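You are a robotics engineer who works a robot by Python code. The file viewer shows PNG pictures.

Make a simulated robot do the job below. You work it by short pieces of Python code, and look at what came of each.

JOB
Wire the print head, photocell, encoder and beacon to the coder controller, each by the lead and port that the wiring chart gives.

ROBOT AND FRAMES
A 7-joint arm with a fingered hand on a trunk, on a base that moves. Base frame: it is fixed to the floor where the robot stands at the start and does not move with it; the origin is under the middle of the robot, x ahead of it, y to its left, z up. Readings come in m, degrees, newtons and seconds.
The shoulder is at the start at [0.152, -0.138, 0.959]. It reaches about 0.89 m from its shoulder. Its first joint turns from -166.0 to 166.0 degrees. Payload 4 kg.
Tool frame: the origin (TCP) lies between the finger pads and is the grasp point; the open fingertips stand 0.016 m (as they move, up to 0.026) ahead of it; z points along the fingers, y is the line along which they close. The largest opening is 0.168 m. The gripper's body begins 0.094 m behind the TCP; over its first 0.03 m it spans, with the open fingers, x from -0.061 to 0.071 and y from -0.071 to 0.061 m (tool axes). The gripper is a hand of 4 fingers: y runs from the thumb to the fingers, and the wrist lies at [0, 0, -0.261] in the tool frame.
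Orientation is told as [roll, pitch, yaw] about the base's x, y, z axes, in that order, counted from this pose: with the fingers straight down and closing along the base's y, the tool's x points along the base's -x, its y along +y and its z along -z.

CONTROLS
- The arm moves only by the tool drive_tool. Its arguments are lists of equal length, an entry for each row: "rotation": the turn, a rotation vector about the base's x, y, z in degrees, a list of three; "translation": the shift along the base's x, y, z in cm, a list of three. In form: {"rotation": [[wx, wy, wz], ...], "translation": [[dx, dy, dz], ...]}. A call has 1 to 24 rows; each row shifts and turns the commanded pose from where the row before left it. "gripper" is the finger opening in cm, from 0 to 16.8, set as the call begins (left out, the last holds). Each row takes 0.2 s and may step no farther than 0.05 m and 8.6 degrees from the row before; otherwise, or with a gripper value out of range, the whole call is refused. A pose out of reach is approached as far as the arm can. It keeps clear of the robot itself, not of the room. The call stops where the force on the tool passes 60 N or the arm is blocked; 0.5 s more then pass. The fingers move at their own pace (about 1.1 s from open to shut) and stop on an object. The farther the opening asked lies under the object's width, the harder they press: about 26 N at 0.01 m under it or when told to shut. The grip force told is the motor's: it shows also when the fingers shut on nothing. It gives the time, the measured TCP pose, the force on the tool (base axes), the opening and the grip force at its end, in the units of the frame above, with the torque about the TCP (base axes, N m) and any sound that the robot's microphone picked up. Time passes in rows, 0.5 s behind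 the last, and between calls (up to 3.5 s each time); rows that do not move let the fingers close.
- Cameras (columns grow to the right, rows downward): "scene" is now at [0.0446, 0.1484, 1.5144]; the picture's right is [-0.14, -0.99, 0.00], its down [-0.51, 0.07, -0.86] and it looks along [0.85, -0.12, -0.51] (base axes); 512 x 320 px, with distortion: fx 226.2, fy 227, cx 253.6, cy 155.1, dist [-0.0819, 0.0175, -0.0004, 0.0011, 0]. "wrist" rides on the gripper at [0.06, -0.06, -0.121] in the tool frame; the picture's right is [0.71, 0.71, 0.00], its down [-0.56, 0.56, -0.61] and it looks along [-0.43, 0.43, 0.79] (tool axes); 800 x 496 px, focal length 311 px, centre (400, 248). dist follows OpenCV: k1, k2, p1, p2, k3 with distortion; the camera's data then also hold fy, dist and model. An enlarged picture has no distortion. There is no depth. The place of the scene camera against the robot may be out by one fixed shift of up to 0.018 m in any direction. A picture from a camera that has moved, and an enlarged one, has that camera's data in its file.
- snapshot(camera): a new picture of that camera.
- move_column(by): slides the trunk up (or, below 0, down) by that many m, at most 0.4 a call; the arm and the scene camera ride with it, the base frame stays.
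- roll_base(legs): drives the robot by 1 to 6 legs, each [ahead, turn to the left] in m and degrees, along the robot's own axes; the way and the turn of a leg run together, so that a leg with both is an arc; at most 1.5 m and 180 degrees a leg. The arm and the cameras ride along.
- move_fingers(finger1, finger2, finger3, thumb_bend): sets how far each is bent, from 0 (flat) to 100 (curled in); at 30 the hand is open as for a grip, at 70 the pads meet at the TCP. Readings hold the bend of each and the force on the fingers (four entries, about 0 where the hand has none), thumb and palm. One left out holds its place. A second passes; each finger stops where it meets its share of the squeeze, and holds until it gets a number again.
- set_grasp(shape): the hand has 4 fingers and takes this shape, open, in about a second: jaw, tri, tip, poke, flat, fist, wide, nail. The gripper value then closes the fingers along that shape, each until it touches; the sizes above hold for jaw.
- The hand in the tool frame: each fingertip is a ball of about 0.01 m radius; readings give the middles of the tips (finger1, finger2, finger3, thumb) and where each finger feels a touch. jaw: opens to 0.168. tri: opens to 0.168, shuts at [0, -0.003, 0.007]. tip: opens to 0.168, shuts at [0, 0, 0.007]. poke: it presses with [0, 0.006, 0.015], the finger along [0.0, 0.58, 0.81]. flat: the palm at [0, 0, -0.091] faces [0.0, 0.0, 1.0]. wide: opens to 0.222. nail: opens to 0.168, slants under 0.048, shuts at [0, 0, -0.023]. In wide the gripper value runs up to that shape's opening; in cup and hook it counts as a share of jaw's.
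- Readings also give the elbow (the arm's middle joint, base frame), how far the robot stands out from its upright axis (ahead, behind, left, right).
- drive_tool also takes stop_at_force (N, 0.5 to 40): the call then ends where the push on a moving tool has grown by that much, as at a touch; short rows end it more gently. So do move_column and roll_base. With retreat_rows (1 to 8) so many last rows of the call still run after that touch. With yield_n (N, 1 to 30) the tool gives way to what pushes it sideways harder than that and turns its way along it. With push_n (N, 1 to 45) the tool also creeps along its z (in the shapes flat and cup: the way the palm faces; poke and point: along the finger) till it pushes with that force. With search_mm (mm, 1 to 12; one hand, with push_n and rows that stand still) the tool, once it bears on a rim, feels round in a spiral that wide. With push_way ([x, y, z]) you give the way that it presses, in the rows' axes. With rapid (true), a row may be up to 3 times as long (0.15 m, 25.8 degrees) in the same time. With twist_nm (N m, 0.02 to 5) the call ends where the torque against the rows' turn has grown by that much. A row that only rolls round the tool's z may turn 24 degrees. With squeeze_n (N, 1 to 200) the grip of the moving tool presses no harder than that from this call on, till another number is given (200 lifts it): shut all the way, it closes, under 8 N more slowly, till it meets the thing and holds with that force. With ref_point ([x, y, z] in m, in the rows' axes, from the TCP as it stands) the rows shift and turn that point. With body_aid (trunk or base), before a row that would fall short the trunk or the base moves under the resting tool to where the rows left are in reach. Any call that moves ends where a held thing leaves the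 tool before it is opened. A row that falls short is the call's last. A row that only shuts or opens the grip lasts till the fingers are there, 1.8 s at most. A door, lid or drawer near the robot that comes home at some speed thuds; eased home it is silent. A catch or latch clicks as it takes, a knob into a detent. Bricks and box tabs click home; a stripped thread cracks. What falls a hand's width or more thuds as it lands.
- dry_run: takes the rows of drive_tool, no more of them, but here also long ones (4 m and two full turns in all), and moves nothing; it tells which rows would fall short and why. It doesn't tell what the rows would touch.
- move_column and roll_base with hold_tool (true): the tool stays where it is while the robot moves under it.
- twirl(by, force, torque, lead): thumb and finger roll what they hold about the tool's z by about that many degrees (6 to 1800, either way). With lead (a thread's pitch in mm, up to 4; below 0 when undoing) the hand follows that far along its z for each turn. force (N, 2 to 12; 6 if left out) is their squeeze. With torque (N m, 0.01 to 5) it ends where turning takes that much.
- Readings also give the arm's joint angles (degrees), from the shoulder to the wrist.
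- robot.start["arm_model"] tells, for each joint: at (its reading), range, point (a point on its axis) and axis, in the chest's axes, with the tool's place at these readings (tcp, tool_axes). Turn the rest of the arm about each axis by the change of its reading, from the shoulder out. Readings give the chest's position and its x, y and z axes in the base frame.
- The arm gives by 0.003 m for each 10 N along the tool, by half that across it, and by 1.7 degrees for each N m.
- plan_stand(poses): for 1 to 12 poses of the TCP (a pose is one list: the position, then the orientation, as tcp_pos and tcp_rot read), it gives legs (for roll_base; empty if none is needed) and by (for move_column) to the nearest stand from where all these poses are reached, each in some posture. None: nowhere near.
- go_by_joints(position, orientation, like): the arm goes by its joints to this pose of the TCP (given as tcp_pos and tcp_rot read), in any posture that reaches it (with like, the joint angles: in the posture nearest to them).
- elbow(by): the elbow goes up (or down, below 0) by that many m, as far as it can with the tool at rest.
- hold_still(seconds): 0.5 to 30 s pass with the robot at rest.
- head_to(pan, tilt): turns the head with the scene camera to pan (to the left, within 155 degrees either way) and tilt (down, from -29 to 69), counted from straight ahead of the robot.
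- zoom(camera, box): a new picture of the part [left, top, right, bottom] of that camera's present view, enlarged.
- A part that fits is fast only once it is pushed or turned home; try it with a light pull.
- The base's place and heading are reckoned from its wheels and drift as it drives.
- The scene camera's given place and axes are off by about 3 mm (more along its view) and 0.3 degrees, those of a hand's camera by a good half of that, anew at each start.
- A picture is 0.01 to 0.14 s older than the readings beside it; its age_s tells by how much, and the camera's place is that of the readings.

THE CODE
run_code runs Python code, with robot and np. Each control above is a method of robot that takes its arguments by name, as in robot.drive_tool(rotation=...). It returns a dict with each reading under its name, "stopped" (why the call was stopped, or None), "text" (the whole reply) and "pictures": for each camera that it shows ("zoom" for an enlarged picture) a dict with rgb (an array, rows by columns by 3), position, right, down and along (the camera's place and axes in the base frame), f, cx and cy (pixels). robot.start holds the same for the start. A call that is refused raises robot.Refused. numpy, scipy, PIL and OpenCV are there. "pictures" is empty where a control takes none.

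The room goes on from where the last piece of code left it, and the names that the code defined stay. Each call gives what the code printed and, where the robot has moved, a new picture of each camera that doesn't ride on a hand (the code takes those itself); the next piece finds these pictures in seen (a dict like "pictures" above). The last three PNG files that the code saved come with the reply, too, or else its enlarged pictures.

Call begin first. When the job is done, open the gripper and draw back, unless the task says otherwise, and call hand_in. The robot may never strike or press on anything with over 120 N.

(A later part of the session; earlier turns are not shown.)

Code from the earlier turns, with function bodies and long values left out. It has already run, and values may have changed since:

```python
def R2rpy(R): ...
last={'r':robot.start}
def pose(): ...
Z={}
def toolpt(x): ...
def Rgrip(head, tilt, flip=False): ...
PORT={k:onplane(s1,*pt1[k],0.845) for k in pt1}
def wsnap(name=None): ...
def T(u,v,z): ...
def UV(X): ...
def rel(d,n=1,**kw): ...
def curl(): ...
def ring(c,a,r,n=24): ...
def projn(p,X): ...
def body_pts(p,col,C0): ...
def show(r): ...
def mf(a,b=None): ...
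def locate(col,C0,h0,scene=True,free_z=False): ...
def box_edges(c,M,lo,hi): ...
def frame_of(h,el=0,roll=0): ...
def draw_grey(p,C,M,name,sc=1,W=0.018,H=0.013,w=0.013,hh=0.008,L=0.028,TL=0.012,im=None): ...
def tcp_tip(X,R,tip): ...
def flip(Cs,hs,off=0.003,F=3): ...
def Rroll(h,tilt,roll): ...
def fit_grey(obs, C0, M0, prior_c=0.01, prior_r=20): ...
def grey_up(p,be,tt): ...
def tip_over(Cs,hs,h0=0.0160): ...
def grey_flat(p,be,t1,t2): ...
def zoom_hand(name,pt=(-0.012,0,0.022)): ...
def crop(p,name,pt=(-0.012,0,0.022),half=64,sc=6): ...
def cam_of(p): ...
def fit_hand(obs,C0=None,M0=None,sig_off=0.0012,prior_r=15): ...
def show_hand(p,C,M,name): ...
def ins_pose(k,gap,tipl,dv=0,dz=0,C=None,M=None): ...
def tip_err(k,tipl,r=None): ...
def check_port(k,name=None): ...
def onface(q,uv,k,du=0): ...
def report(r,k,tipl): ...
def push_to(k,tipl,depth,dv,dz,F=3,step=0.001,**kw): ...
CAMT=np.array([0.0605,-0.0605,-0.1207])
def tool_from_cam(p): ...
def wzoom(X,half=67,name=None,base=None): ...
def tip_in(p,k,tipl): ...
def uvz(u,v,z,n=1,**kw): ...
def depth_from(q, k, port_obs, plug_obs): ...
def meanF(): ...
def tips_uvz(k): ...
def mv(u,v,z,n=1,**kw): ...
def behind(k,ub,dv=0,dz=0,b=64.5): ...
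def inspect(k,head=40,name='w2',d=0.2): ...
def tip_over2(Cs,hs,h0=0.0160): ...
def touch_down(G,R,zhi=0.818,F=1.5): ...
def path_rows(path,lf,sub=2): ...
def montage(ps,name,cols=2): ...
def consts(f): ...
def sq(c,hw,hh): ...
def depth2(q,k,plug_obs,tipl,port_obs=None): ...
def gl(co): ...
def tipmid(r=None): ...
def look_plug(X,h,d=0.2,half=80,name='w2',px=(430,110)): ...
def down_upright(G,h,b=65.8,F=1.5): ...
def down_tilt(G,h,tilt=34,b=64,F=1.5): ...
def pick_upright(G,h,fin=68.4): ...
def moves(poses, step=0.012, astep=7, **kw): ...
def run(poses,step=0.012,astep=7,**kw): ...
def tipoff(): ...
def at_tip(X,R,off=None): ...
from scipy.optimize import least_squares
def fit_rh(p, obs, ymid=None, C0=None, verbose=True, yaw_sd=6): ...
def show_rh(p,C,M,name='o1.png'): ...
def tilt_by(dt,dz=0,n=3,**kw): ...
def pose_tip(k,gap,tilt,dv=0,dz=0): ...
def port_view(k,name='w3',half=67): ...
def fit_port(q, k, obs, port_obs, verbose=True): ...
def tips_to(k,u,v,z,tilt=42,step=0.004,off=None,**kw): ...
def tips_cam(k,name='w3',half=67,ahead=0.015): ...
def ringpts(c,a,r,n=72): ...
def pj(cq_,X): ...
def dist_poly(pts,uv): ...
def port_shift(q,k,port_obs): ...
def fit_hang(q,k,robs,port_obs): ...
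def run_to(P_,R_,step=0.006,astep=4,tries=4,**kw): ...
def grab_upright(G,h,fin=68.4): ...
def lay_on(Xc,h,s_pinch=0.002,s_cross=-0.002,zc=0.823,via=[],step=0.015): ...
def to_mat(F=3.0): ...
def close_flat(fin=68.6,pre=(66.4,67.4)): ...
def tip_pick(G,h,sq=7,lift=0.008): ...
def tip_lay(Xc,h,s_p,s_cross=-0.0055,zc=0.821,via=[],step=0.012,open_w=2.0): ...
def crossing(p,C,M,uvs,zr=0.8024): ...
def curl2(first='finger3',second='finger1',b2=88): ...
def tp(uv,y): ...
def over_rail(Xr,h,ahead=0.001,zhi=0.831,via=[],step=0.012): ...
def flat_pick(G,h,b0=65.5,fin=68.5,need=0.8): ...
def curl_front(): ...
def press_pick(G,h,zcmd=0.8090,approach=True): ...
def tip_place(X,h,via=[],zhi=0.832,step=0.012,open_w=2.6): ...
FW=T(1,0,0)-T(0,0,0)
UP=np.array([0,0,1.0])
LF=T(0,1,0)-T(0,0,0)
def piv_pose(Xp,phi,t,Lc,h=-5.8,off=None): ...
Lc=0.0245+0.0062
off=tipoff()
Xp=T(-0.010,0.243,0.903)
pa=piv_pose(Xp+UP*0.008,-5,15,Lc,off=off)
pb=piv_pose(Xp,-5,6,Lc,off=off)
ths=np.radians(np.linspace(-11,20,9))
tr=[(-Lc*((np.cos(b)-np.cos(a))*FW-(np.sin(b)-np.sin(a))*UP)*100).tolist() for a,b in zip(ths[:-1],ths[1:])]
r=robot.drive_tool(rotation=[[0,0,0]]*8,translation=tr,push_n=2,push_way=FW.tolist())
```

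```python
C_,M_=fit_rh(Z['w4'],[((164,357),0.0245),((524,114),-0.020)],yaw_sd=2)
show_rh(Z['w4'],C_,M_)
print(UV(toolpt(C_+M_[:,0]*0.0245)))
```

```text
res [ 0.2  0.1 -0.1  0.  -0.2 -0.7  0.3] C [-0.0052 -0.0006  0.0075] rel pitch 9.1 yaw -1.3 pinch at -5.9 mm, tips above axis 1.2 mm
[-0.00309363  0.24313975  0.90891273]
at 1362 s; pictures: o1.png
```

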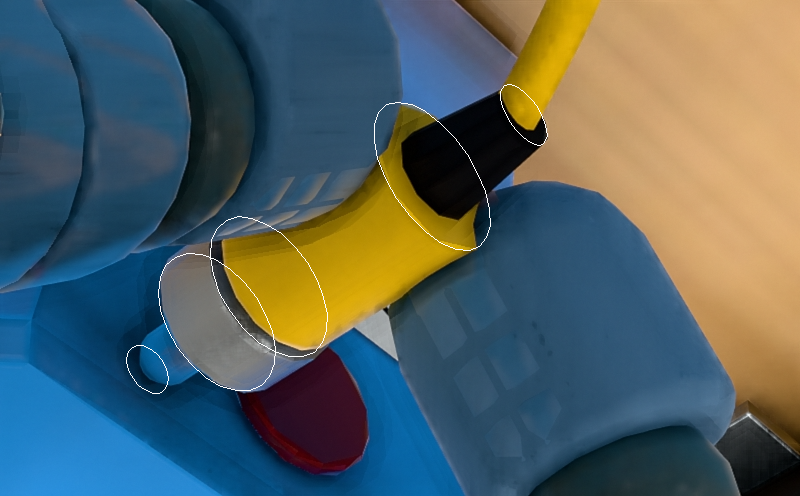

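```python
Lc=0.0245+0.0059
off=tipoff()
X=tipmid()
r=rel(-FW*0.003,1)
Xp=T(-0.0055,0.243,0.897)
r=run([piv_pose(Xp,9,3,Lc,off=off)],step=0.008,astep=4)
show(r); print(UV(tipmid()),UV(toolpt(np.array(r['fingertips'][2]))))
r=rel(FW*0.006,10,stop_at_force=2)
show(r); print(UV(tipmid()))
def arc(th0,th1,n,push=2,dt=0):
    ths=np.radians(np.linspace(th0,th1,n+1))
    tr=[(-Lc*((np.cos(b)-np.cos(a))*FW-(np.sin(b)-np.sin(a))*UP)*100).tolist() for a,b in zip(ths[:-1],ths[1:])]
    kw={}
    if dt: kw['ref_point']=(tipmid()-pose()[0]).tolist()
    r=robot.drive_tool(rotation=[(-LF*dt/n).tolist()]*n,translation=tr,push_n=push,push_way=FW.tolist(),**kw); last['r']=r
    return r
r=robot.drive_tool(rotation=[[0,0,0]]*2,translation=[[0,0,0]]*2,push_n=2,push_way=FW.tolist()); last['r']=r
print(UV(tipmid()), r.get('mean force'))
r=arc(6,38,9)
show(r); print(UV(tipmid()), r['stopped'])
Z['w4']=wzoom(tipmid(),67,'w4')
```

```text
t 1362.3 pos [0.9034, 0.0857, 0.917] rot [0.5, -6.2, -6.1] F [0.0, -1.0, 0.9] M [-0.03, -0.01, 0.04] w 0.083 gf 7.5 stop None
 b 69.0 68.0 tips [0.0136, 0.0053] [-0.0142, 0.0055] ff 7.3 7.3 touch [[-0.0004, 0.0065, 0.0067], [0.0, -0.008, 0.0068]] F [-0.4, -0.1, 0.1] z 0.9049
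[-0.0368808   0.24348017  0.89949085] [0.08837078 0.24299447 0.92635918]
t 1365.0 pos [0.9057, 0.0864, 0.907] rot [-0.3, -2.9, -6.1] F [-1.3, 0.7, -0.8] M [-0.01, -0.02, 0.0] w 0.083 gf 7.2 stop stopped in row 7: the force on the tool changed by as much as was asked; the commanded pose now lies on the row's line, as far along as the tool got
 b 69.0 68.0 tips [0.0136, 0.0053] [-0.0142, 0.0055] ff 7.3 7.4 touch [[0.0002, 0.0064, 0.0054], [0.0007, -0.0068, 0.0061]] F [-1.3, 0.7, -0.8] z 0.907
[-0.03340747  0.24392716  0.90159085]
[-0.03322725  0.24404644  0.90159099] [-1.16, 0.02, -0.38]
 b 69.0 68.0 tips [0.0136, 0.0053] [-0.0142, 0.0055] ff 7.0 7.4 touch [[-0.0003, 0.0067, 0.0054], [0.0, -0.0069, 0.0054]] F [-2.0, -0.1, -0.5] z 0.9225
[-0.02935658  0.24353772  0.91709043] None
at 1368 s; pictures: scene, w4.png
```

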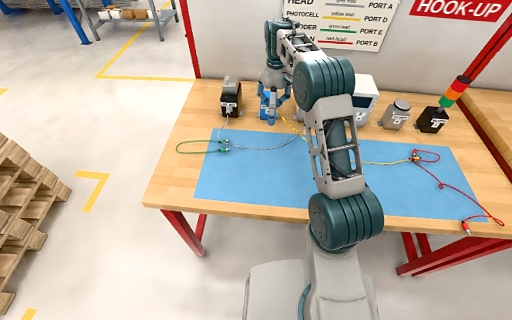

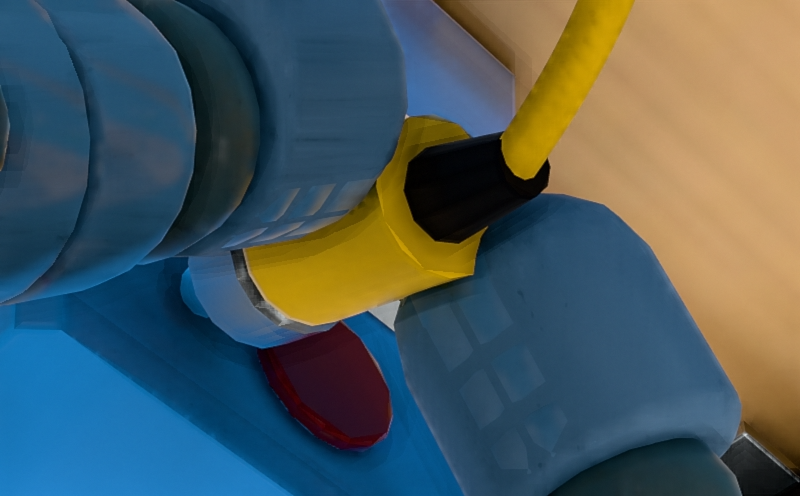

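```python
C_,M_=fit_rh(Z['w4'],[((203,291),0.0245),((527,157),-0.020)],yaw_sd=2)
show_rh(Z['w4'],C_,M_)
print(UV(toolpt(C_+M_[:,0]*0.0245)))
```

```text
res [ 0.2  0.1 -0.1 -0.  -0.2 -0.7  0.4] C [-0.004  -0.0006  0.0094] rel pitch 26.5 yaw -1.4 pinch at -5.7 mm, tips above axis 1.6 mm
[-0.00240148  0.24243493  0.90343742]
at 1368 s; pictures: o1.png
```

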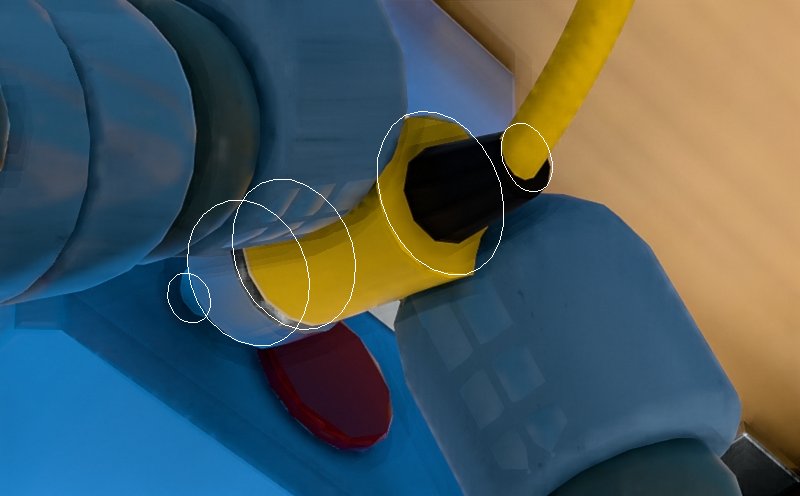

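```python
Lc=0.0302
def tilt_now():
    P,R=pose(); z=R[:,2]; return np.degrees(np.arctan2(z@FW,-z[2]))
def th_now(): return np.degrees(np.arccos(np.clip((-UV(tipmid())[0]-0.0025)/Lc,-1,1)))
print(tilt_now(),th_now())
r=arc(27,38,8,push=2,dt=14)
show(r); print(UV(tipmid()), r['stopped'],tilt_now(),th_now())
Z['w4']=wzoom(tipmid(),67,'w4')
```

```text
2.7989157315588913 27.21574888528337
 b 69.0 68.0 tips [0.0124, 0.006] [-0.0142, 0.0055] ff 6.7 6.9 touch [[0.0, 0.0054, 0.0063], [0.0002, -0.0072, 0.0066]] F [-1.1, 0.0, -1.2] z 0.9259
[-0.02441933  0.24234562  0.92034633] None 16.89930773208163 43.46409509744432
at 1370 s; pictures: scene, w4.png
```

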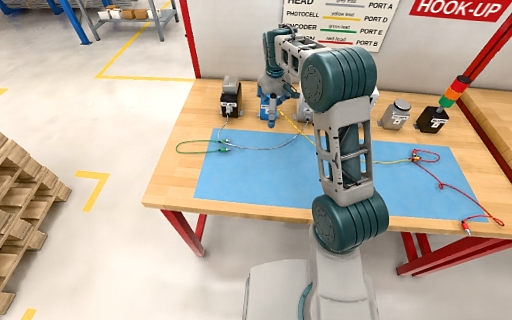

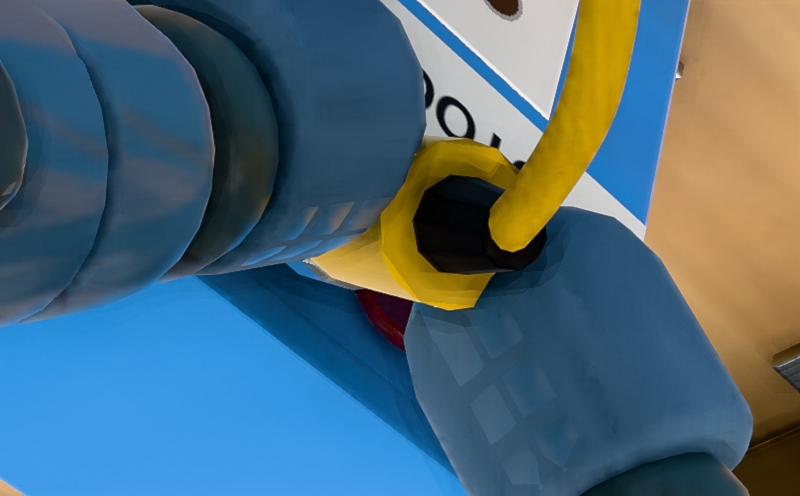

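```python
off=tipoff()
X=tipmid()
Ra=Rgrip(-5.8,16.9); Rb=Rgrip(-5.8,10); Rc=Rgrip(-5.8,0)
r=run([(at_tip(X-FW*0.02+UP*0.004,Ra,off),Ra),(at_tip(T(-0.14,0.22,0.915),Rb,off),Rb),(at_tip(T(-0.19,0.19,0.845),Rc,off),Rc)],step=0.025,astep=6)
show(r)
for sq_ in (14,22):
    r=robot.drive_tool(rotation=[[0,0,0]]*2,translation=[[0,0,0]]*2,gripper=0,squeeze_n=sq_); last['r']=r
    show(r); print(r['bend'],r['grip_force'],r['gripper_width'])
Z['w4']=wzoom(tipmid(),67,'w4')
```

```text
b 69.0 68.0 tips [0.0124, 0.006] [-0.0142, 0.0055] ff 7.1 7.0 touch [[0.0, 0.0062, 0.0061], [0.0, -0.0069, 0.007]] F [-0.4, -0.1, 0.1] z 0.8515
 b 69.0 67.0 tips [0.0124, 0.006] [-0.0123, 0.0063] ff 12.7 12.6 touch [[0.0001, 0.0079, 0.0062], [-0.0003, -0.0069, 0.0061]] F [-0.5, -0.2, 0.4] z 0.8518
[17.0, 69.0, 13.0, 67.0] 13.7 0.0096
 b 69.0 67.0 tips [0.0124, 0.006] [-0.0123, 0.0063] ff 19.3 19.5 touch [[0.0006, 0.0071, 0.0056], [-0.0002, -0.0074, 0.0054]] F [-0.1, 0.0, 0.4] z 0.8518
[24.0, 69.0, 24.0, 67.0] 21.3 0.0095
at 1374 s; pictures: scene, w4.png
```

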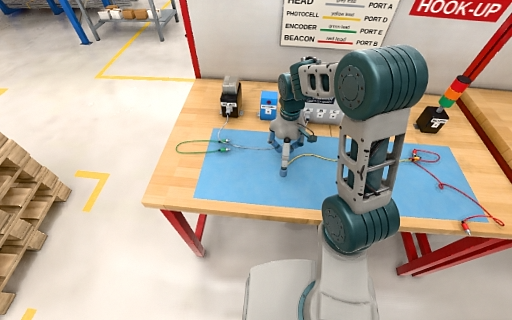

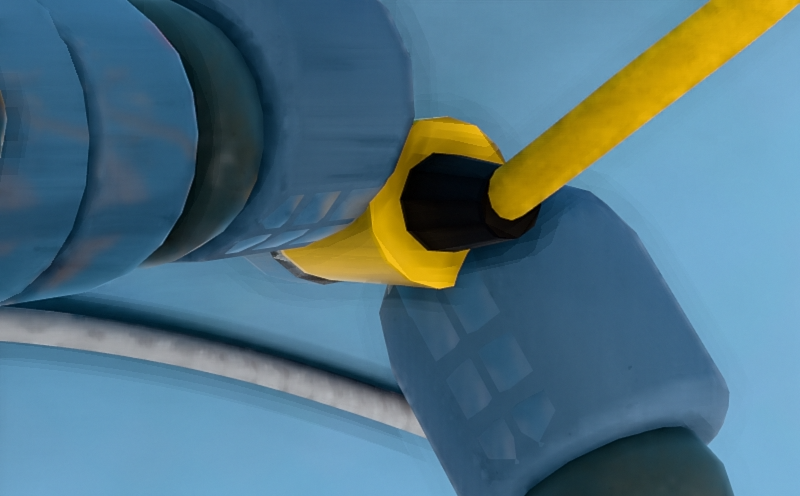

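```python
def fit_rings(p,rings,C0,phi0,ymid=None,prior=None,verbose=True,ysd=0.0003):
    # rings: list of (s, radius, [uv..]); pose in tool frame
    P,R=p['tcp'] if isinstance(p['tcp'],tuple) else (None,None)
    tm=tipoff()
    if ymid is None: ymid=tm[1]
    def mk(x):
        ph,yw=np.radians(x[3]),np.radians(x[4])
        a=np.array([-np.cos(ph)*np.cos(yw),np.sin(yw),np.sin(ph)*np.cos(yw)])
        b=np.array([0,1.,0]); b=b-a*(a@b); b/=np.linalg.norm(b)
        return x[:3]*1e-3,np.c_[a,b,np.cross(a,b)]
    tt=np.linspace(0,2*np.pi,73)
    def res(x):
        C,M=mk(x); out=[]
        for s,rad,uvs in rings:
            pts=C+M[:,0]*s+rad*(np.outer(np.cos(tt),M[:,1])+np.outer(np.sin(tt),M[:,2]))
            W=P+pts@R.T
            d=W-np.array(p['position'])
            uv=np.c_[p['cx']+p['f']*(d@p['right'])/(d@p['along']),p['cy']+p['f']*(d@p['down'])/(d@p['along'])]
            for q in uvs:
                q=np.array(q,float)
                if rad==0: out+=list((uv[0]-q)/2.0); continue
                A,B=uv[:-1],uv[1:]; t=np.clip(((q-A)*(B-A)).sum(1)/((B-A)**2).sum(1),0,1)
                out.append(np.linalg.norm(A+(B-A)*t[:,None]-q,axis=1).min()/2.0)
        sp=(tm-C)@M[:,0]; Q=C+M[:,0]*sp
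        out.append((Q[1]-ymid)/ysd)
        out.append(((tm-Q)@M[:,2])/0.001)
        out.append(x[4]/3)
        if prior is not None: out.append((sp-prior)/0.0015)
        return np.array(out)
    o=least_squares(res,np.r_[np.array(C0)*1e3,phi0,0],diff_step=None,x_scale=[1,1,1,2,2])
    C,M=mk(o.x); sp=(tm-C)@M[:,0]; Q=C+M[:,0]*sp
    if verbose: print('res',np.round(o.fun,1),'C',np.round(C,4),'pitch %.1f yaw %.1f pinch s %.1f off %.1f'%(o.x[3],o.x[4],sp*1e3,(tm-Q)@M[:,2]*1e3),'pin',np.round(C+M[:,0]*0.027,4))
    return C,M
print(type(Z['w4']['tcp']), Z['w4']['tcp'])
from PIL import Image
im=Image.fromarray(Z['w4']['rgb']).crop((250,90,600,310)).resize((1400,880),Image.LANCZOS); im.save('c.png')
```

```text
<class 'tuple'> (array([0.74516573, 0.05042416, 0.8516766 ]), array([[-9.94431964e-01,  1.05370913e-01, -1.42790181e-03],
       [ 1.05371759e-01,  9.94432758e-01, -5.30492322e-04],
       [ 1.36405387e-03, -6.77999046e-04, -9.99998840e-01]]))
at 1374 s; pictures: c.png
```

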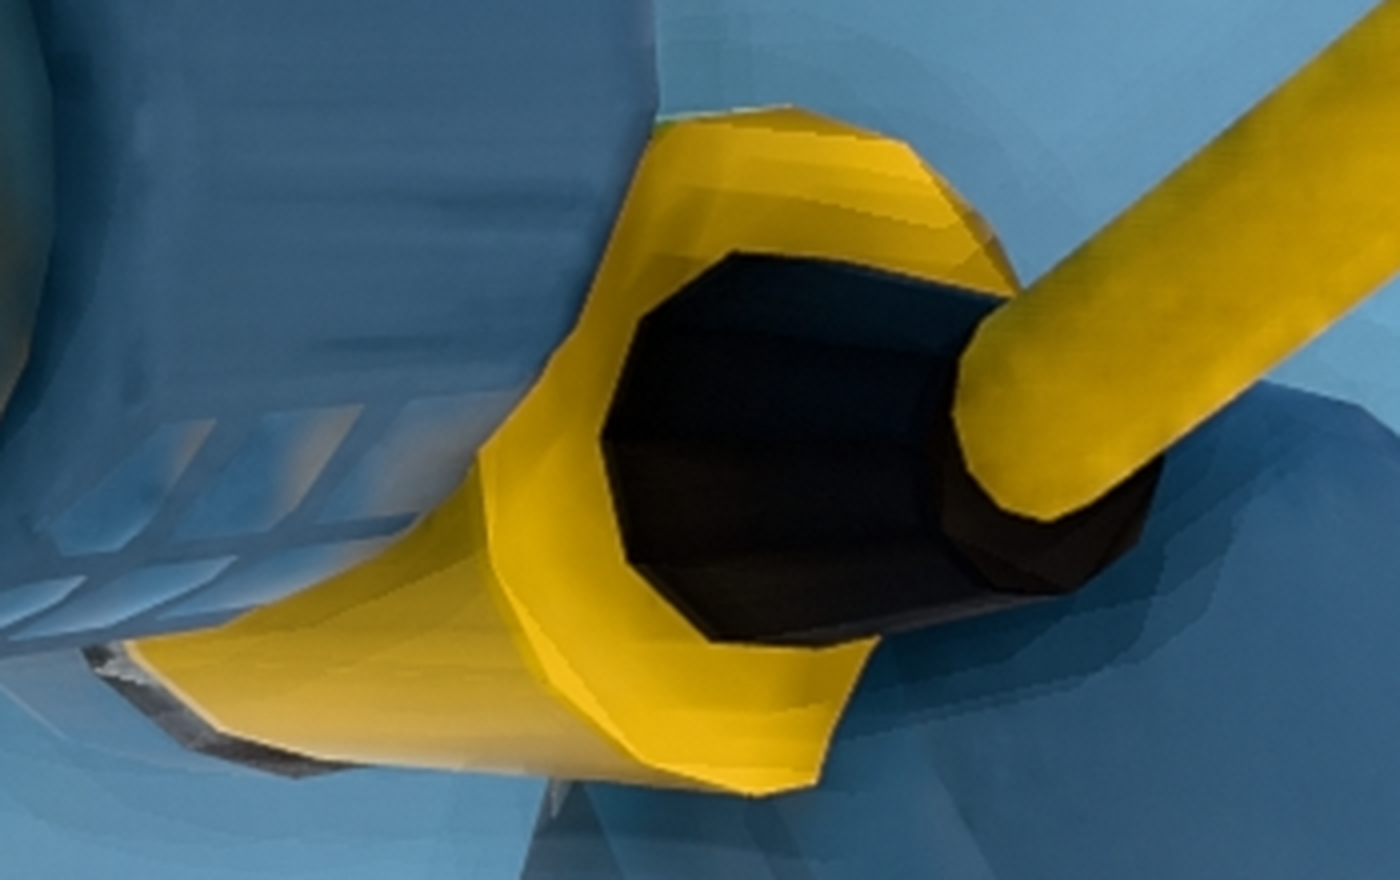

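```python
cv=lambda L:[(250+x/4,90+y/4) for x,y in L]
rear=cv([(790,105),(905,142),(485,460),(490,560),(550,690),(650,762),(755,797),(820,780)])
front=cv([(128,645),(220,728),(330,760)])
bb=cv([(738,252),(640,320),(600,437),(628,562),(712,640),(820,648)])
be=cv([(940,520),(1000,590),(1070,595),(1140,540),(1165,455)])
for rb,re_ in [(0.004,0.0025),(0.0038,0.0025),(0.004,0.0028)]:
    C_,M_=fit_rings(Z['w4'],[(-0.010,0.0068,rear),(0.010,0.0068,front),(-0.010,rb,bb),(-0.020,re_,be)],[-0.0025,0,0.0105],58,prior=-0.005)
show_rh(Z['w4'],C_,M_)
```

```text
res [ 1.5  1.2  0.4  0.6  1.1  0.1  0.5  1.1  0.4  0.3  1.   1.3  1.3  0.8
  0.4  0.1  0.1  0.2  0.7  0.8  1.   1.4 -3.   4.  -0.2 -0.6] C [-0.0012 -0.0009  0.0133] pitch 47.9 yaw -0.6 pinch s -6.0 off 4.0 pin [-0.0193 -0.0012  0.0333]
res [ 1.5  1.3  0.8  0.3  0.8  0.3  0.4  1.1  0.7  0.1  1.1  2.5  2.2  1.6
  1.2  0.9  1.2  0.1  0.6  0.8  1.2  1.7 -3.3  4.  -0.2 -0.6] C [-0.0012 -0.001   0.0131] pitch 47.9 yaw -0.7 pinch s -5.9 off 4.0 pin [-0.0193 -0.0013  0.0332]
res [ 1.2  1.   0.6  0.7  1.5  0.4  1.   0.6  0.5  0.2  0.2  0.8  0.8  0.6
  0.5  0.4  0.4  1.4  0.1  0.2  0.3  0.2 -2.7  4.1  0.  -0.8] C [-0.0013 -0.0007  0.0135] pitch 47.5 yaw 0.0 pinch s -6.2 off 4.1 pin [-0.0195 -0.0007  0.0334]
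at 1374 s; pictures: o1.png
```

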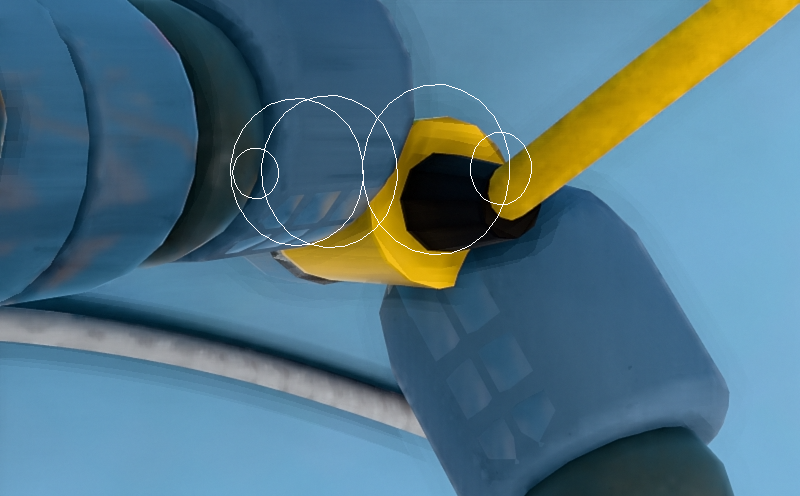

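```python
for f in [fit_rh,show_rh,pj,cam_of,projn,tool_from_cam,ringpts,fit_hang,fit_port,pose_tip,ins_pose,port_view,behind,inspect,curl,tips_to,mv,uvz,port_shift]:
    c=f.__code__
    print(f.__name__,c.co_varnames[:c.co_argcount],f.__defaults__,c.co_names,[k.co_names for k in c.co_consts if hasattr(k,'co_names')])
print(CAMT)
p=Z['w4'];P,R=p['tcp']; print(R.T@(np.array(p['position'])-P),R.T@np.array(p['along']),R.T@np.array(p['right']))
```

```text
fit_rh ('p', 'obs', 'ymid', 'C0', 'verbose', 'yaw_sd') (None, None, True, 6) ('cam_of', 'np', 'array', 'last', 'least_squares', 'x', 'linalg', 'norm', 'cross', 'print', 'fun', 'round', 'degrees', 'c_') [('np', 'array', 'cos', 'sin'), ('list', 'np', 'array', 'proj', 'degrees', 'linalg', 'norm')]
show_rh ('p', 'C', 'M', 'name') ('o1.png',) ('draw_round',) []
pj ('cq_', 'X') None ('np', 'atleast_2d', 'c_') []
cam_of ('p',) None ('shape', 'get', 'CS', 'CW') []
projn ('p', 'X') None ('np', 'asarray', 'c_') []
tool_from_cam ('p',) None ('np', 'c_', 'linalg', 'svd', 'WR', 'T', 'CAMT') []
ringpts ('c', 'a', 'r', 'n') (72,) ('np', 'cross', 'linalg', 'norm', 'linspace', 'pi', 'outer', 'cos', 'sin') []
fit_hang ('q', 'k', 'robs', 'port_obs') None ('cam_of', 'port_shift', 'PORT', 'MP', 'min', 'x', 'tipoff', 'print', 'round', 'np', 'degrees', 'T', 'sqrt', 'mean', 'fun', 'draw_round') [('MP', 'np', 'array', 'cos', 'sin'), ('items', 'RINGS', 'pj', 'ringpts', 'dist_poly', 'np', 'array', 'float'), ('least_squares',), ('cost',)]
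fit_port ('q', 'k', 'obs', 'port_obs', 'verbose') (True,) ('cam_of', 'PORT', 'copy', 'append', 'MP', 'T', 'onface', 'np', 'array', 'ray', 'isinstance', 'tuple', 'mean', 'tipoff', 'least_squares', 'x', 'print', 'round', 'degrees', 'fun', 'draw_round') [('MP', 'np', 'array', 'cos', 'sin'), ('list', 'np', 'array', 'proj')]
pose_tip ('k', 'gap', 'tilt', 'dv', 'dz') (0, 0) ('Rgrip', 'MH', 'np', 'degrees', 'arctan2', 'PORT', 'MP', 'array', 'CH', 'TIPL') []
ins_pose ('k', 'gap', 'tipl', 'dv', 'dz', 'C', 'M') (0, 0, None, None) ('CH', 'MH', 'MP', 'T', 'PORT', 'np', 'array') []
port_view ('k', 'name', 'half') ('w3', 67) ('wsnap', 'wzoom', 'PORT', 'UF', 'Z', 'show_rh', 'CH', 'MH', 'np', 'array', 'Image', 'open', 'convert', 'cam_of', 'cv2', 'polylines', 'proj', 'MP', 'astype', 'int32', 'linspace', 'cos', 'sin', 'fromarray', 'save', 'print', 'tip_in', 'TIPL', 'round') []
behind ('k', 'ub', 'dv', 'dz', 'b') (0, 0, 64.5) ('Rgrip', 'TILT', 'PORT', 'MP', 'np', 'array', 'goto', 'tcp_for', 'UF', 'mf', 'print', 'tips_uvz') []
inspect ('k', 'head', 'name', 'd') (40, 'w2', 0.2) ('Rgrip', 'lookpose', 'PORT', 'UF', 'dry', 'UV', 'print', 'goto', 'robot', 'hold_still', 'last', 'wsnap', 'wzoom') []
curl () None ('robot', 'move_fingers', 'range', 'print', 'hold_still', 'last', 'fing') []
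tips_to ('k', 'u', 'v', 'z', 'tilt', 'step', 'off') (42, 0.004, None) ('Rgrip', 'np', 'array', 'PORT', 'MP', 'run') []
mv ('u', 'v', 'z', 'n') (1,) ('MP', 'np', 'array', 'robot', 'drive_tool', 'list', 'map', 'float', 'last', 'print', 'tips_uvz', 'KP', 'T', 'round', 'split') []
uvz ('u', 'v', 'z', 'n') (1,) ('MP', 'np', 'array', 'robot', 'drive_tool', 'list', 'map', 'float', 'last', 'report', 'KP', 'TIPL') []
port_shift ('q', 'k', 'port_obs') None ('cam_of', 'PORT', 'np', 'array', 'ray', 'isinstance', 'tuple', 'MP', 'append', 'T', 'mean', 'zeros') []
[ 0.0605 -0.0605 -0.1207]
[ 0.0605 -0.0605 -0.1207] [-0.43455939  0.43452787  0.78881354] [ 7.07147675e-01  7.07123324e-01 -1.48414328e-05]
at 1374 s; pictures: none, as the robot has not moved
```

```python
_fr=fit_rings
def fit_rings2(p,*a,**k):
    q=dict(cam_of(p)); q['tcp']=p['tcp']
    return _fr(q,*a,**k)
for rb,re_ in [(0.004,0.0028),(0.0041,0.003)]:
    C_,M_=fit_rings2(Z['w4'],[(-0.010,0.0068,rear),(0.010,0.0068,front),(-0.010,rb,bb),(-0.020,re_,be)],[-0.0025,0,0.0105],58,prior=-0.005)
show_rh(Z['w4'],C_,M_); print(tipoff())
```

```text
res [ 1.   0.9  0.7  0.6  1.4  0.4  1.1  0.5  0.7  0.2  0.4  0.7  0.7  0.5
  0.5  0.4  0.5  1.3  0.1  0.2  0.2  0.2 -0.8  1.1  0.1  1.6] C [-0.0012 -0.0002  0.0088] pitch 47.0 yaw 0.2 pinch s -2.6 off 1.1 pin [-0.0196 -0.0001  0.0285]
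res [ 0.8  0.7  0.6  0.8  1.8  0.8  1.5  0.2  0.5  0.5  0.2  0.2  0.1  0.
  0.2  0.2  0.2  2.2  0.5  0.1  0.3  0.7 -0.3  1.1  0.2  1.5] C [-0.0013 -0.      0.009 ] pitch 46.7 yaw 0.7 pinch s -2.8 off 1.1 pin [-0.0198  0.0003  0.0286]
[-2.00e-04  5.00e-05  6.15e-03]
at 1374 s; pictures: o1.png
```

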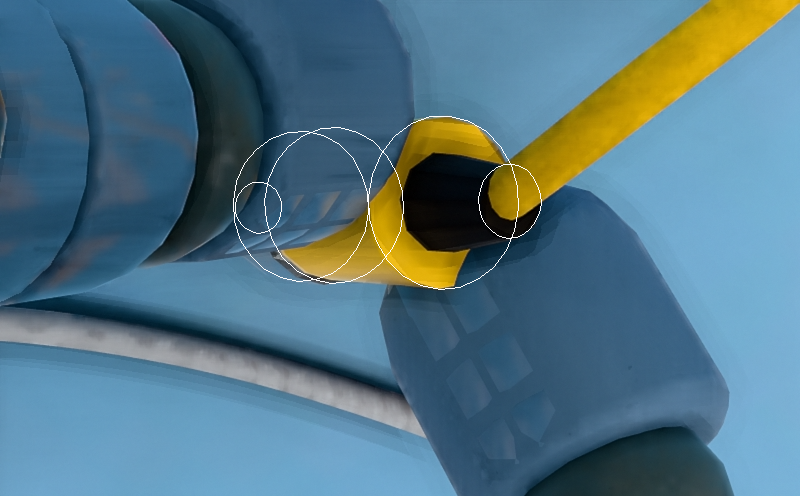

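```python
r=robot.move_fingers(finger1=58,finger3=5); last['r']=r
print(r['bend'],r['fingertips'],r['grip_force'],r['finger forces'],r['touch'])
Z['w4']=wzoom(tipmid(),67,'w4')
show_rh(Z['w4'],C_,M_)
p=wsnap(); Image.fromarray(p['rgb']).save('ws.png')
```

```text
[40.0, 70.0, 5.0, 67.0] [[0.0726, 0.0006, 0.0133], [0.0007, 0.0112, 0.0062], [-0.124, -0.0004, -0.013], [-0.0003, -0.0123, 0.0063]] 19.5 [0.0, 19.5, 0.1, 0.0, 19.4, 0.0] [None, [0.0001, 0.0071, 0.0062], None, [-0.0006, -0.0073, 0.0055]]
at 1375 s; pictures: scene, w4.png, o1.png, ws.png
```

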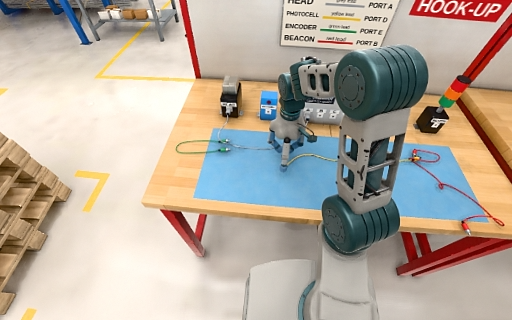

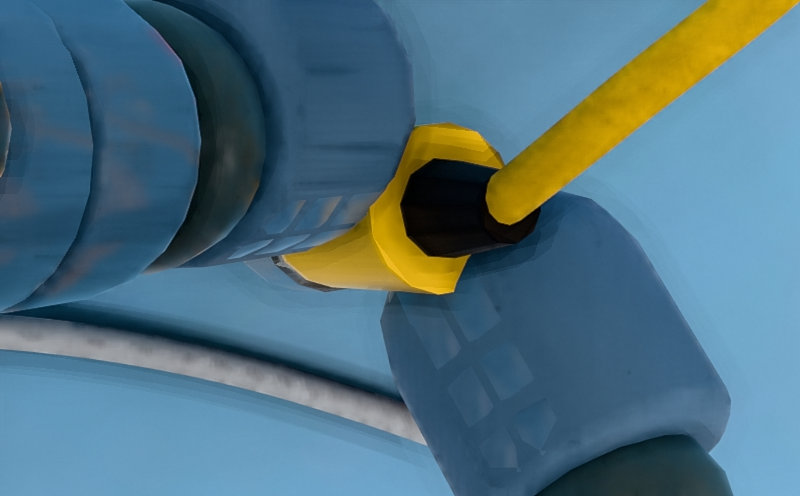

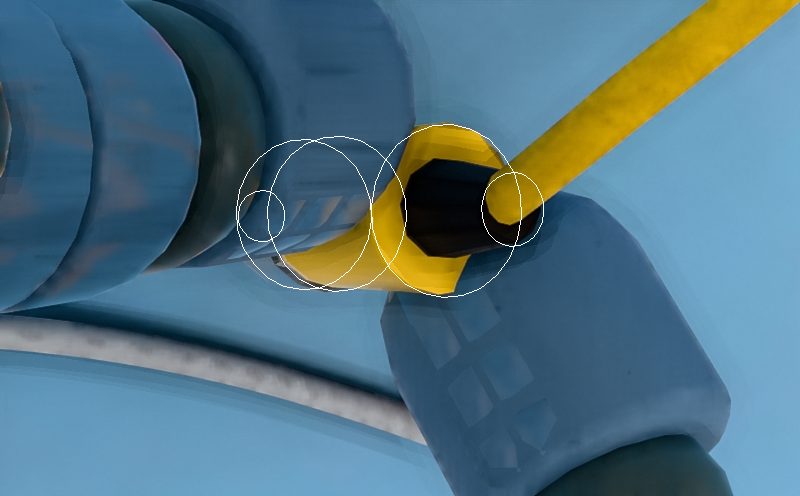

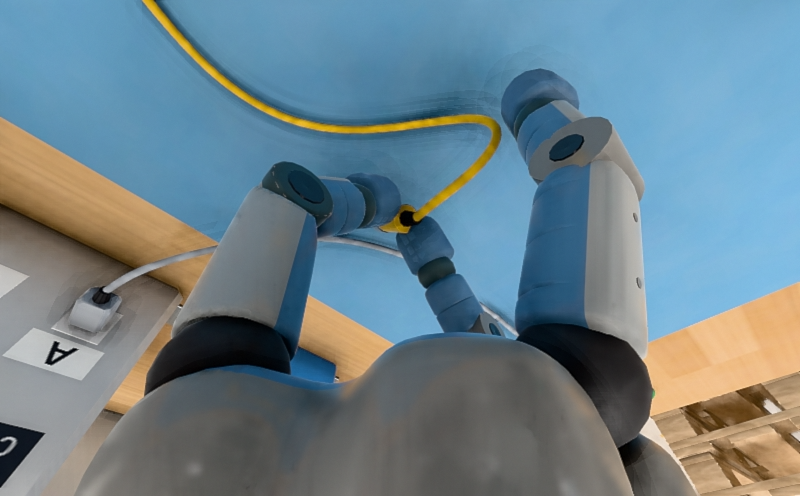

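```python
for i in range(3):
    r=robot.move_fingers(finger1=58); last['r']=r
    print(r['bend'],r['fingertips'],r['grip_force'],r['finger forces'],r['touch'])
    if r['bend'][0]>=57: break
Z['w4']=wzoom(tipmid(),67,'w4')
show_rh(Z['w4'],C_,M_)
p=wsnap(); Image.fromarray(p['rgb']).save('ws.png')
```

```text
[47.0, 70.0, 4.0, 67.0] [[0.0549, -0.0005, 0.0141], [0.0007, 0.0112, 0.0062], [-0.1243, 0.0002, -0.0129], [-0.0003, -0.0123, 0.0063]] 19.8 [0.0, 19.5, 0.0, 0.0, 19.5, 0.1] [None, [0.0007, 0.0076, 0.0062], None, [0.0004, -0.007, 0.006]]
[52.0, 70.0, 4.0, 67.0] [[0.0457, -0.0001, 0.009], [0.0007, 0.0112, 0.0062], [-0.1243, 0.0002, -0.0129], [-0.0003, -0.0123, 0.0063]] 19.5 [0.2, 19.5, 0.0, 0.0, 19.6, 0.1] [None, [-0.0005, 0.0067, 0.0065], None, [-0.0009, -0.0069, 0.0058]]
[57.0, 70.0, 4.0, 67.0] [[0.0378, -0.0004, 0.0066], [0.0, 0.0114, 0.0052], [-0.1243, 0.0002, -0.0129], [-0.0003, -0.0123, 0.0063]] 19.8 [0.0, 19.5, 0.1, 0.0, 19.5, 0.0] [None, [0.0007, 0.0058, 0.0063], None, [0.0002, -0.0069, 0.0059]]
at 1378 s; pictures: scene, w4.png, o1.png, ws.png
```

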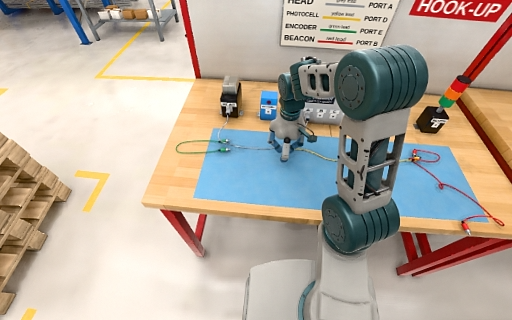

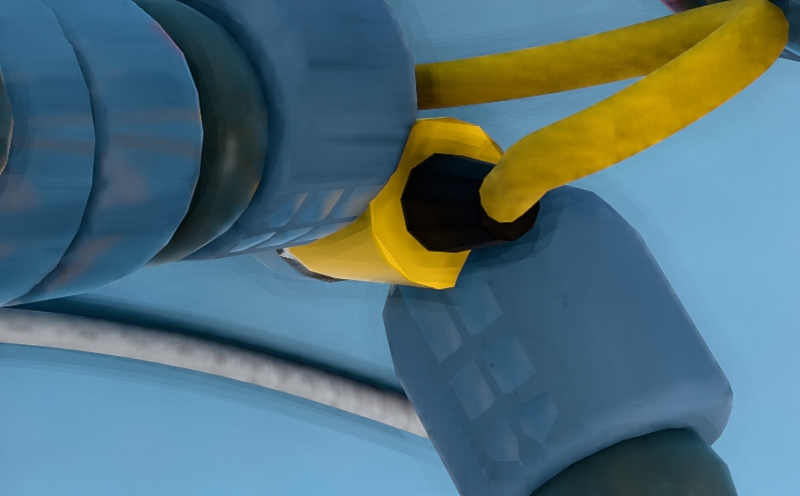

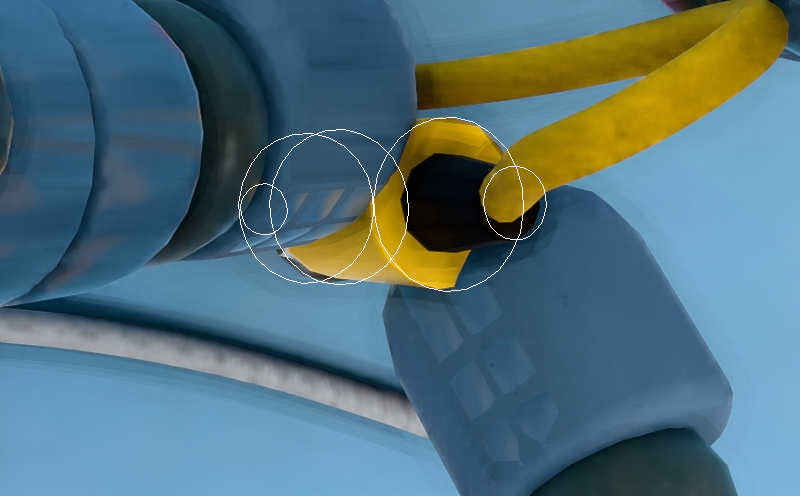

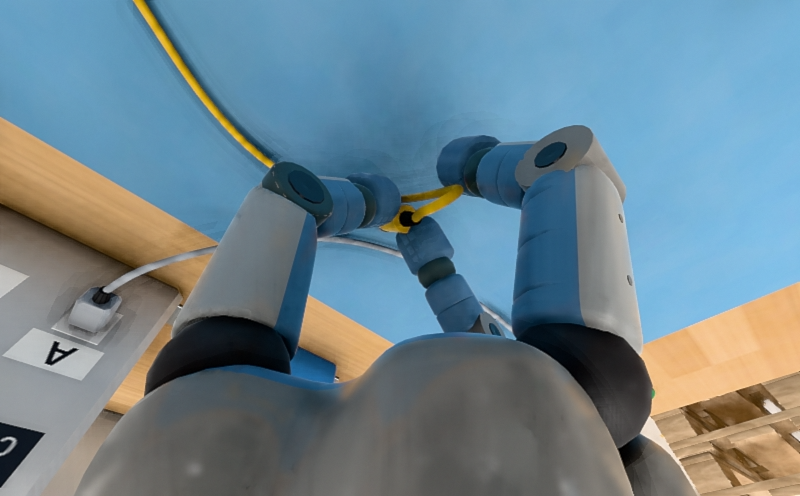

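```python
CH,MH=C_.copy(),M_.copy(); KP='P'
Pt,Rt=pose_tip('P',0.025,47,dv=-0.012,dz=-0.004)
print(Pt,R2rpy(Rt),UV(Pt+Rt@(CH+MH[:,0]*0.027)),Rt@MH[:,0],FW)
off=tipoff()
Rm=Rgrip(-5.8,25)
way=[(at_tip(T(-0.17,0.20,0.875),Rc,off),Rc),(at_tip(T(-0.13,0.22,0.885),Rm,off),Rm),(Pt-FW*0.03+UP*0.02,Rt),(Pt,Rt)]
r=run(way,step=0.02,astep=6,stop_at_force=8) if False else run(way,step=0.02,astep=6)
show(r); print(r['stopped'],r['joint angles'],UV(toolpt(CH+MH[:,0]*0.027)))
port_view('P')
```

```text
[0.87994728 0.09347369 0.85093915] [-1.19270801e-15 -4.70000000e+01 -6.50192254e+00] [-0.02521074  0.24858141  0.84590392] [ 0.99486639 -0.10105484  0.00536464] [ 0.99505557 -0.09931975  0.        ]
 b 70.0 68.0 tips [0.0114, 0.0052] [-0.0123, 0.0063] ff 19.5 19.5 touch [[0.0005, 0.0062, 0.0058], [0.0005, -0.0064, 0.0065]] F [-0.1, -0.2, 0.3] z 0.8504
None [-1.9, -37.9, 24.7, 127.2, 29.2, -9.1, -53.8] [-0.02490033  0.2488032   0.8452439 ]
tip [-26.1 -11.4  -3.6]
at 1381 s; pictures: scene, w1.png, w3.png, o1.png
```

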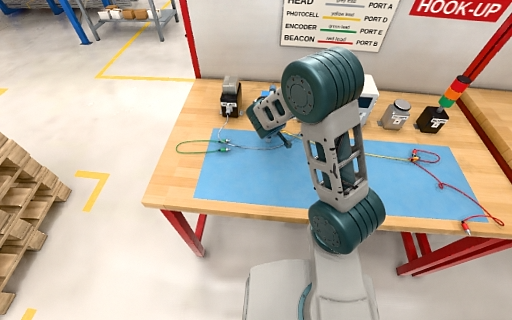

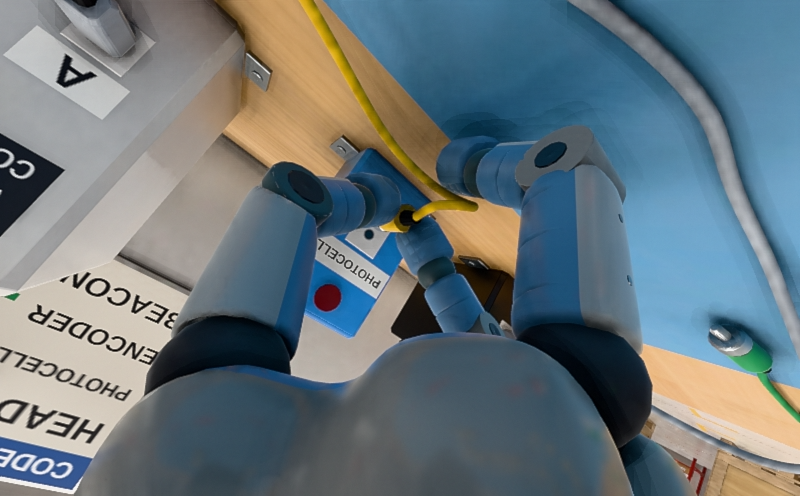

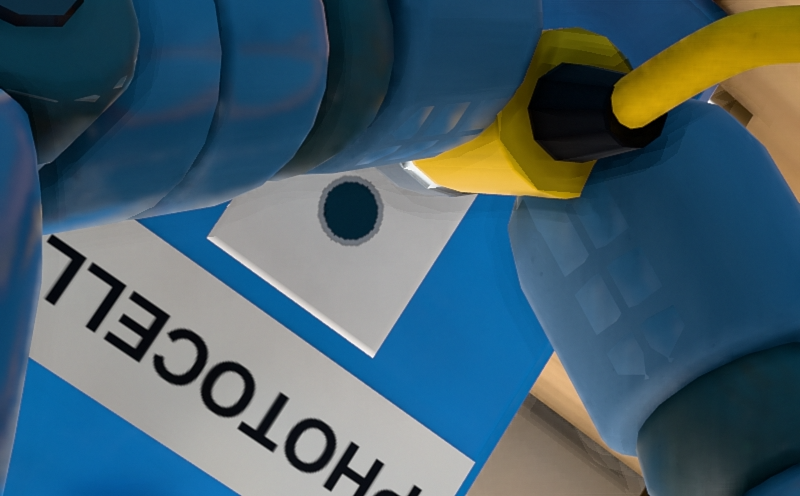

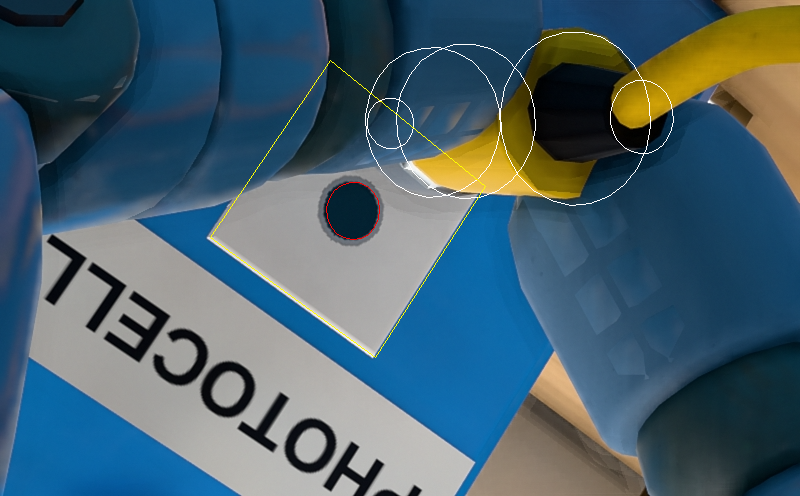

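```python
def crop4(p,x0,y0,w=350,h=220,name='c.png'):
    global CR; CR=(x0,y0)
    Image.fromarray(p['rgb']).crop((x0,y0,x0+w,y0+h)).resize((w*4,h*4),Image.LANCZOS).save(name)
def cv(L): return [(CR[0]+x/4,CR[1]+y/4) for x,y in L]
crop4(Z['w3'],370,0)
p=Z['w3'];P,R=p['tcp']; print(R.T@(np.array(p['position'])-P),R.T@np.array(p['along']),R.T@np.array(p['right']),P,pose()[0],tipoff())
```

```text
[ 0.0605 -0.0605 -0.1207] [-0.43451693  0.43459467  0.78880273] [7.07134175e-01 7.07170309e-01 4.97764572e-05] [0.87894033 0.09410044 0.85145256] [0.8803 0.0937 0.8504] [-0.00015 -0.00045  0.00575]
at 1381 s; pictures: c.png
```

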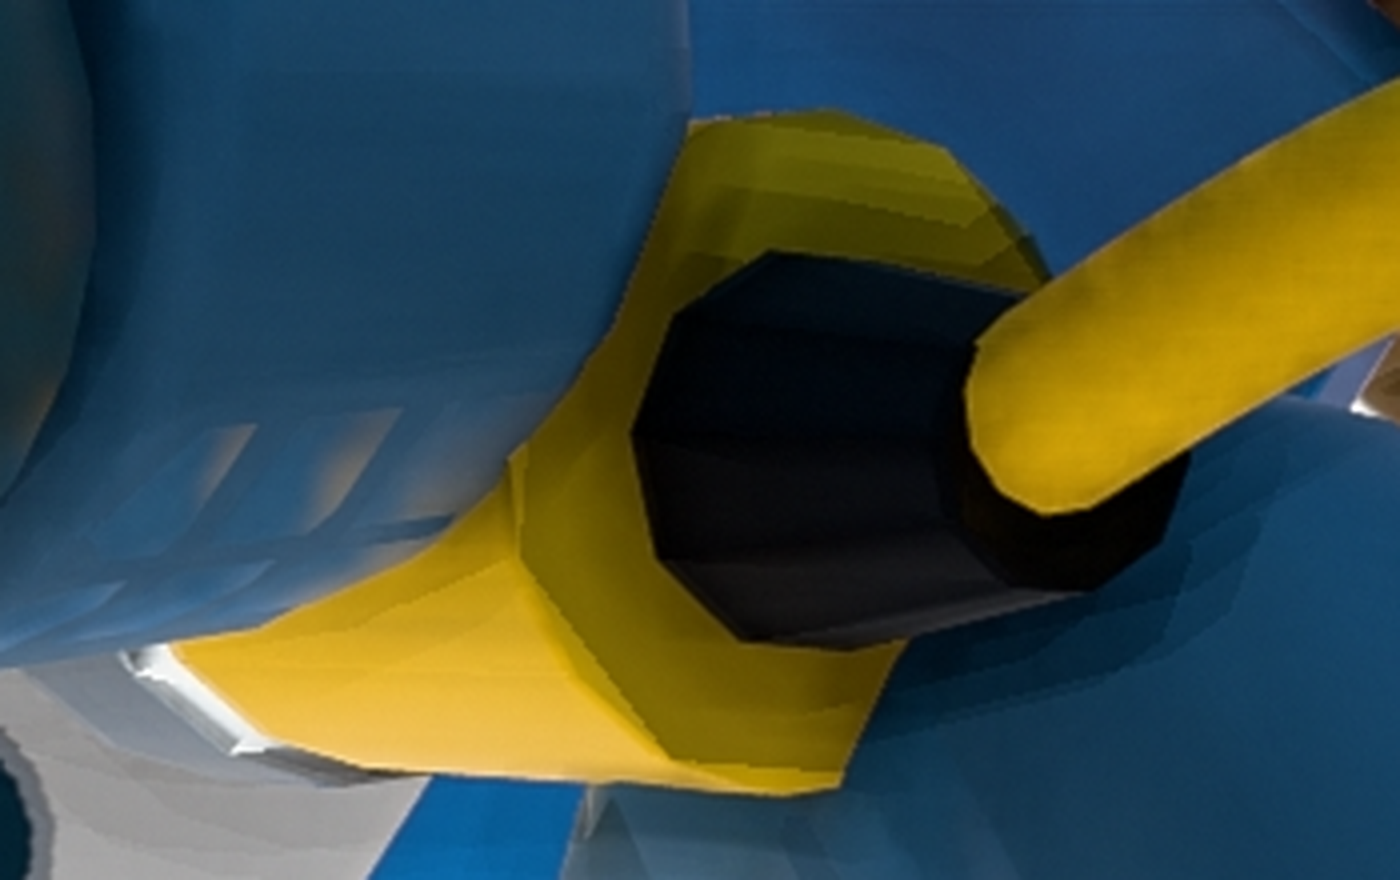

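```python
rear=cv([(830,108),(945,148),(515,462),(520,555),(570,680),(675,762),(790,797),(842,785)])
front=cv([(170,647),(272,740),(390,772)])
bb=cv([(772,250),(675,315),(633,435),(657,558),(740,638),(850,648)])
be=cv([(960,520),(1010,585),(1090,590),(1160,540),(1188,455)])
C_,M_=fit_rings2(Z['w3'],[(-0.010,0.0068,rear),(0.010,0.0068,front),(-0.010,0.004,bb),(-0.020,0.0029,be)],[-0.0015,0,0.009],47,prior=-0.004)
show_rh(Z['w3'],C_,M_)
P,R=Z['w3']['tcp']
print(UV(P+R@(C_+M_[:,0]*0.027))-UV(PORT['P']))
print(port_shift(Z['w3'],'P',[((351,210),(0,0))]) if 0 else '')
q=cam_of(Z['w3'])
def hole_seen(p,uv,k):
    q=cam_of(p); d=np.array(q['along'])+np.array(q['right'])*(uv[0]-q['cx'])/q['f']+np.array(q['down'])*(uv[1]-q['cy'])/q['f']
    o=np.array(q['position']); t=((PORT[k]-o)@FW)/(d@FW); return o+t*d
Hs=hole_seen(Z['w3'],(351,210.5),'P'); print((UV(Hs)-UV(PORT['P']))*1e3)
```

```text
res [ 0.7  0.6  1.   0.2  1.6  0.7  1.   0.3  0.5  0.3  0.1  0.7  0.4  0.1
  0.4  0.4  0.3  1.6  0.1  0.2  0.1  0.4 -0.7  1.4  0.6  0.9] C [-0.0009 -0.0006  0.0087] pitch 47.3 yaw 1.9 pinch s -2.7 off 1.4 pin [-0.0193  0.0003  0.0285]
[-0.02655437 -0.011344   -0.00397752]

[ 4.09828421e-14 -2.62333454e-01  1.11107581e-01]
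at 1381 s; pictures: o1.png
```

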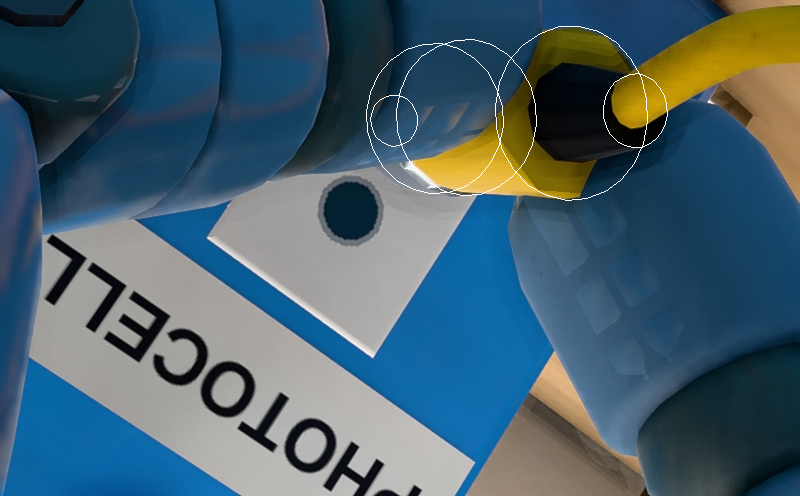

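```python
CH,MH=C_.copy(),M_.copy()
def tiperr(k,Hs=None):
    p=robot.snapshot(camera='wrist')['pictures']['wrist']
    P,R=tool_from_cam(p)
    e=(UV(P+R@(CH+MH[:,0]*0.027))-UV(PORT[k] if Hs is None else Hs))*1e3
    a=R@MH[:,0]
    print('pin err mm',np.round(e,1),'axis yaw %.1f pitch(up) %.1f'%(np.degrees(np.arctan2(a@LF,a@FW)),np.degrees(np.arcsin(a[2]))))
    return e
def mm(u,v,z,n=1,**kw):
    d=(FW*u+LF*v+UP*z)*0.1/n
    r=robot.drive_tool(rotation=[[0,0,0]]*n,translation=[d.tolist()]*n,**kw); last['r']=r
    F=np.array(r['force']); 
    print('F uvz',np.round([F@FW,F@LF,F[2]],1),'gf',r['grip_force'],'ff',r['finger forces'],r['stopped'],[l for l in r['text'].split('\n') if 'heard' in l])
    return r
Pt,Rt=pose_tip('P',0.006,47.3,dv=-0.0003,dz=0.0001)
r=run([(Pt,Rt)],step=0.008,astep=3)
for i in range(3):
    e=tiperr('P',Hs)
    if abs(e[1])<0.35 and abs(e[2])<0.35: break
    mm(0,-e[1],-e[2],2)
port_view('P')
```

```text
pin err mm [-6.9  0.  -0. ] axis yaw 0.3 pitch(up) -0.2
tip [-6.9 -0.2  0.1]
at 1382 s; pictures: scene, w1.png, w3.png, o1.png
```

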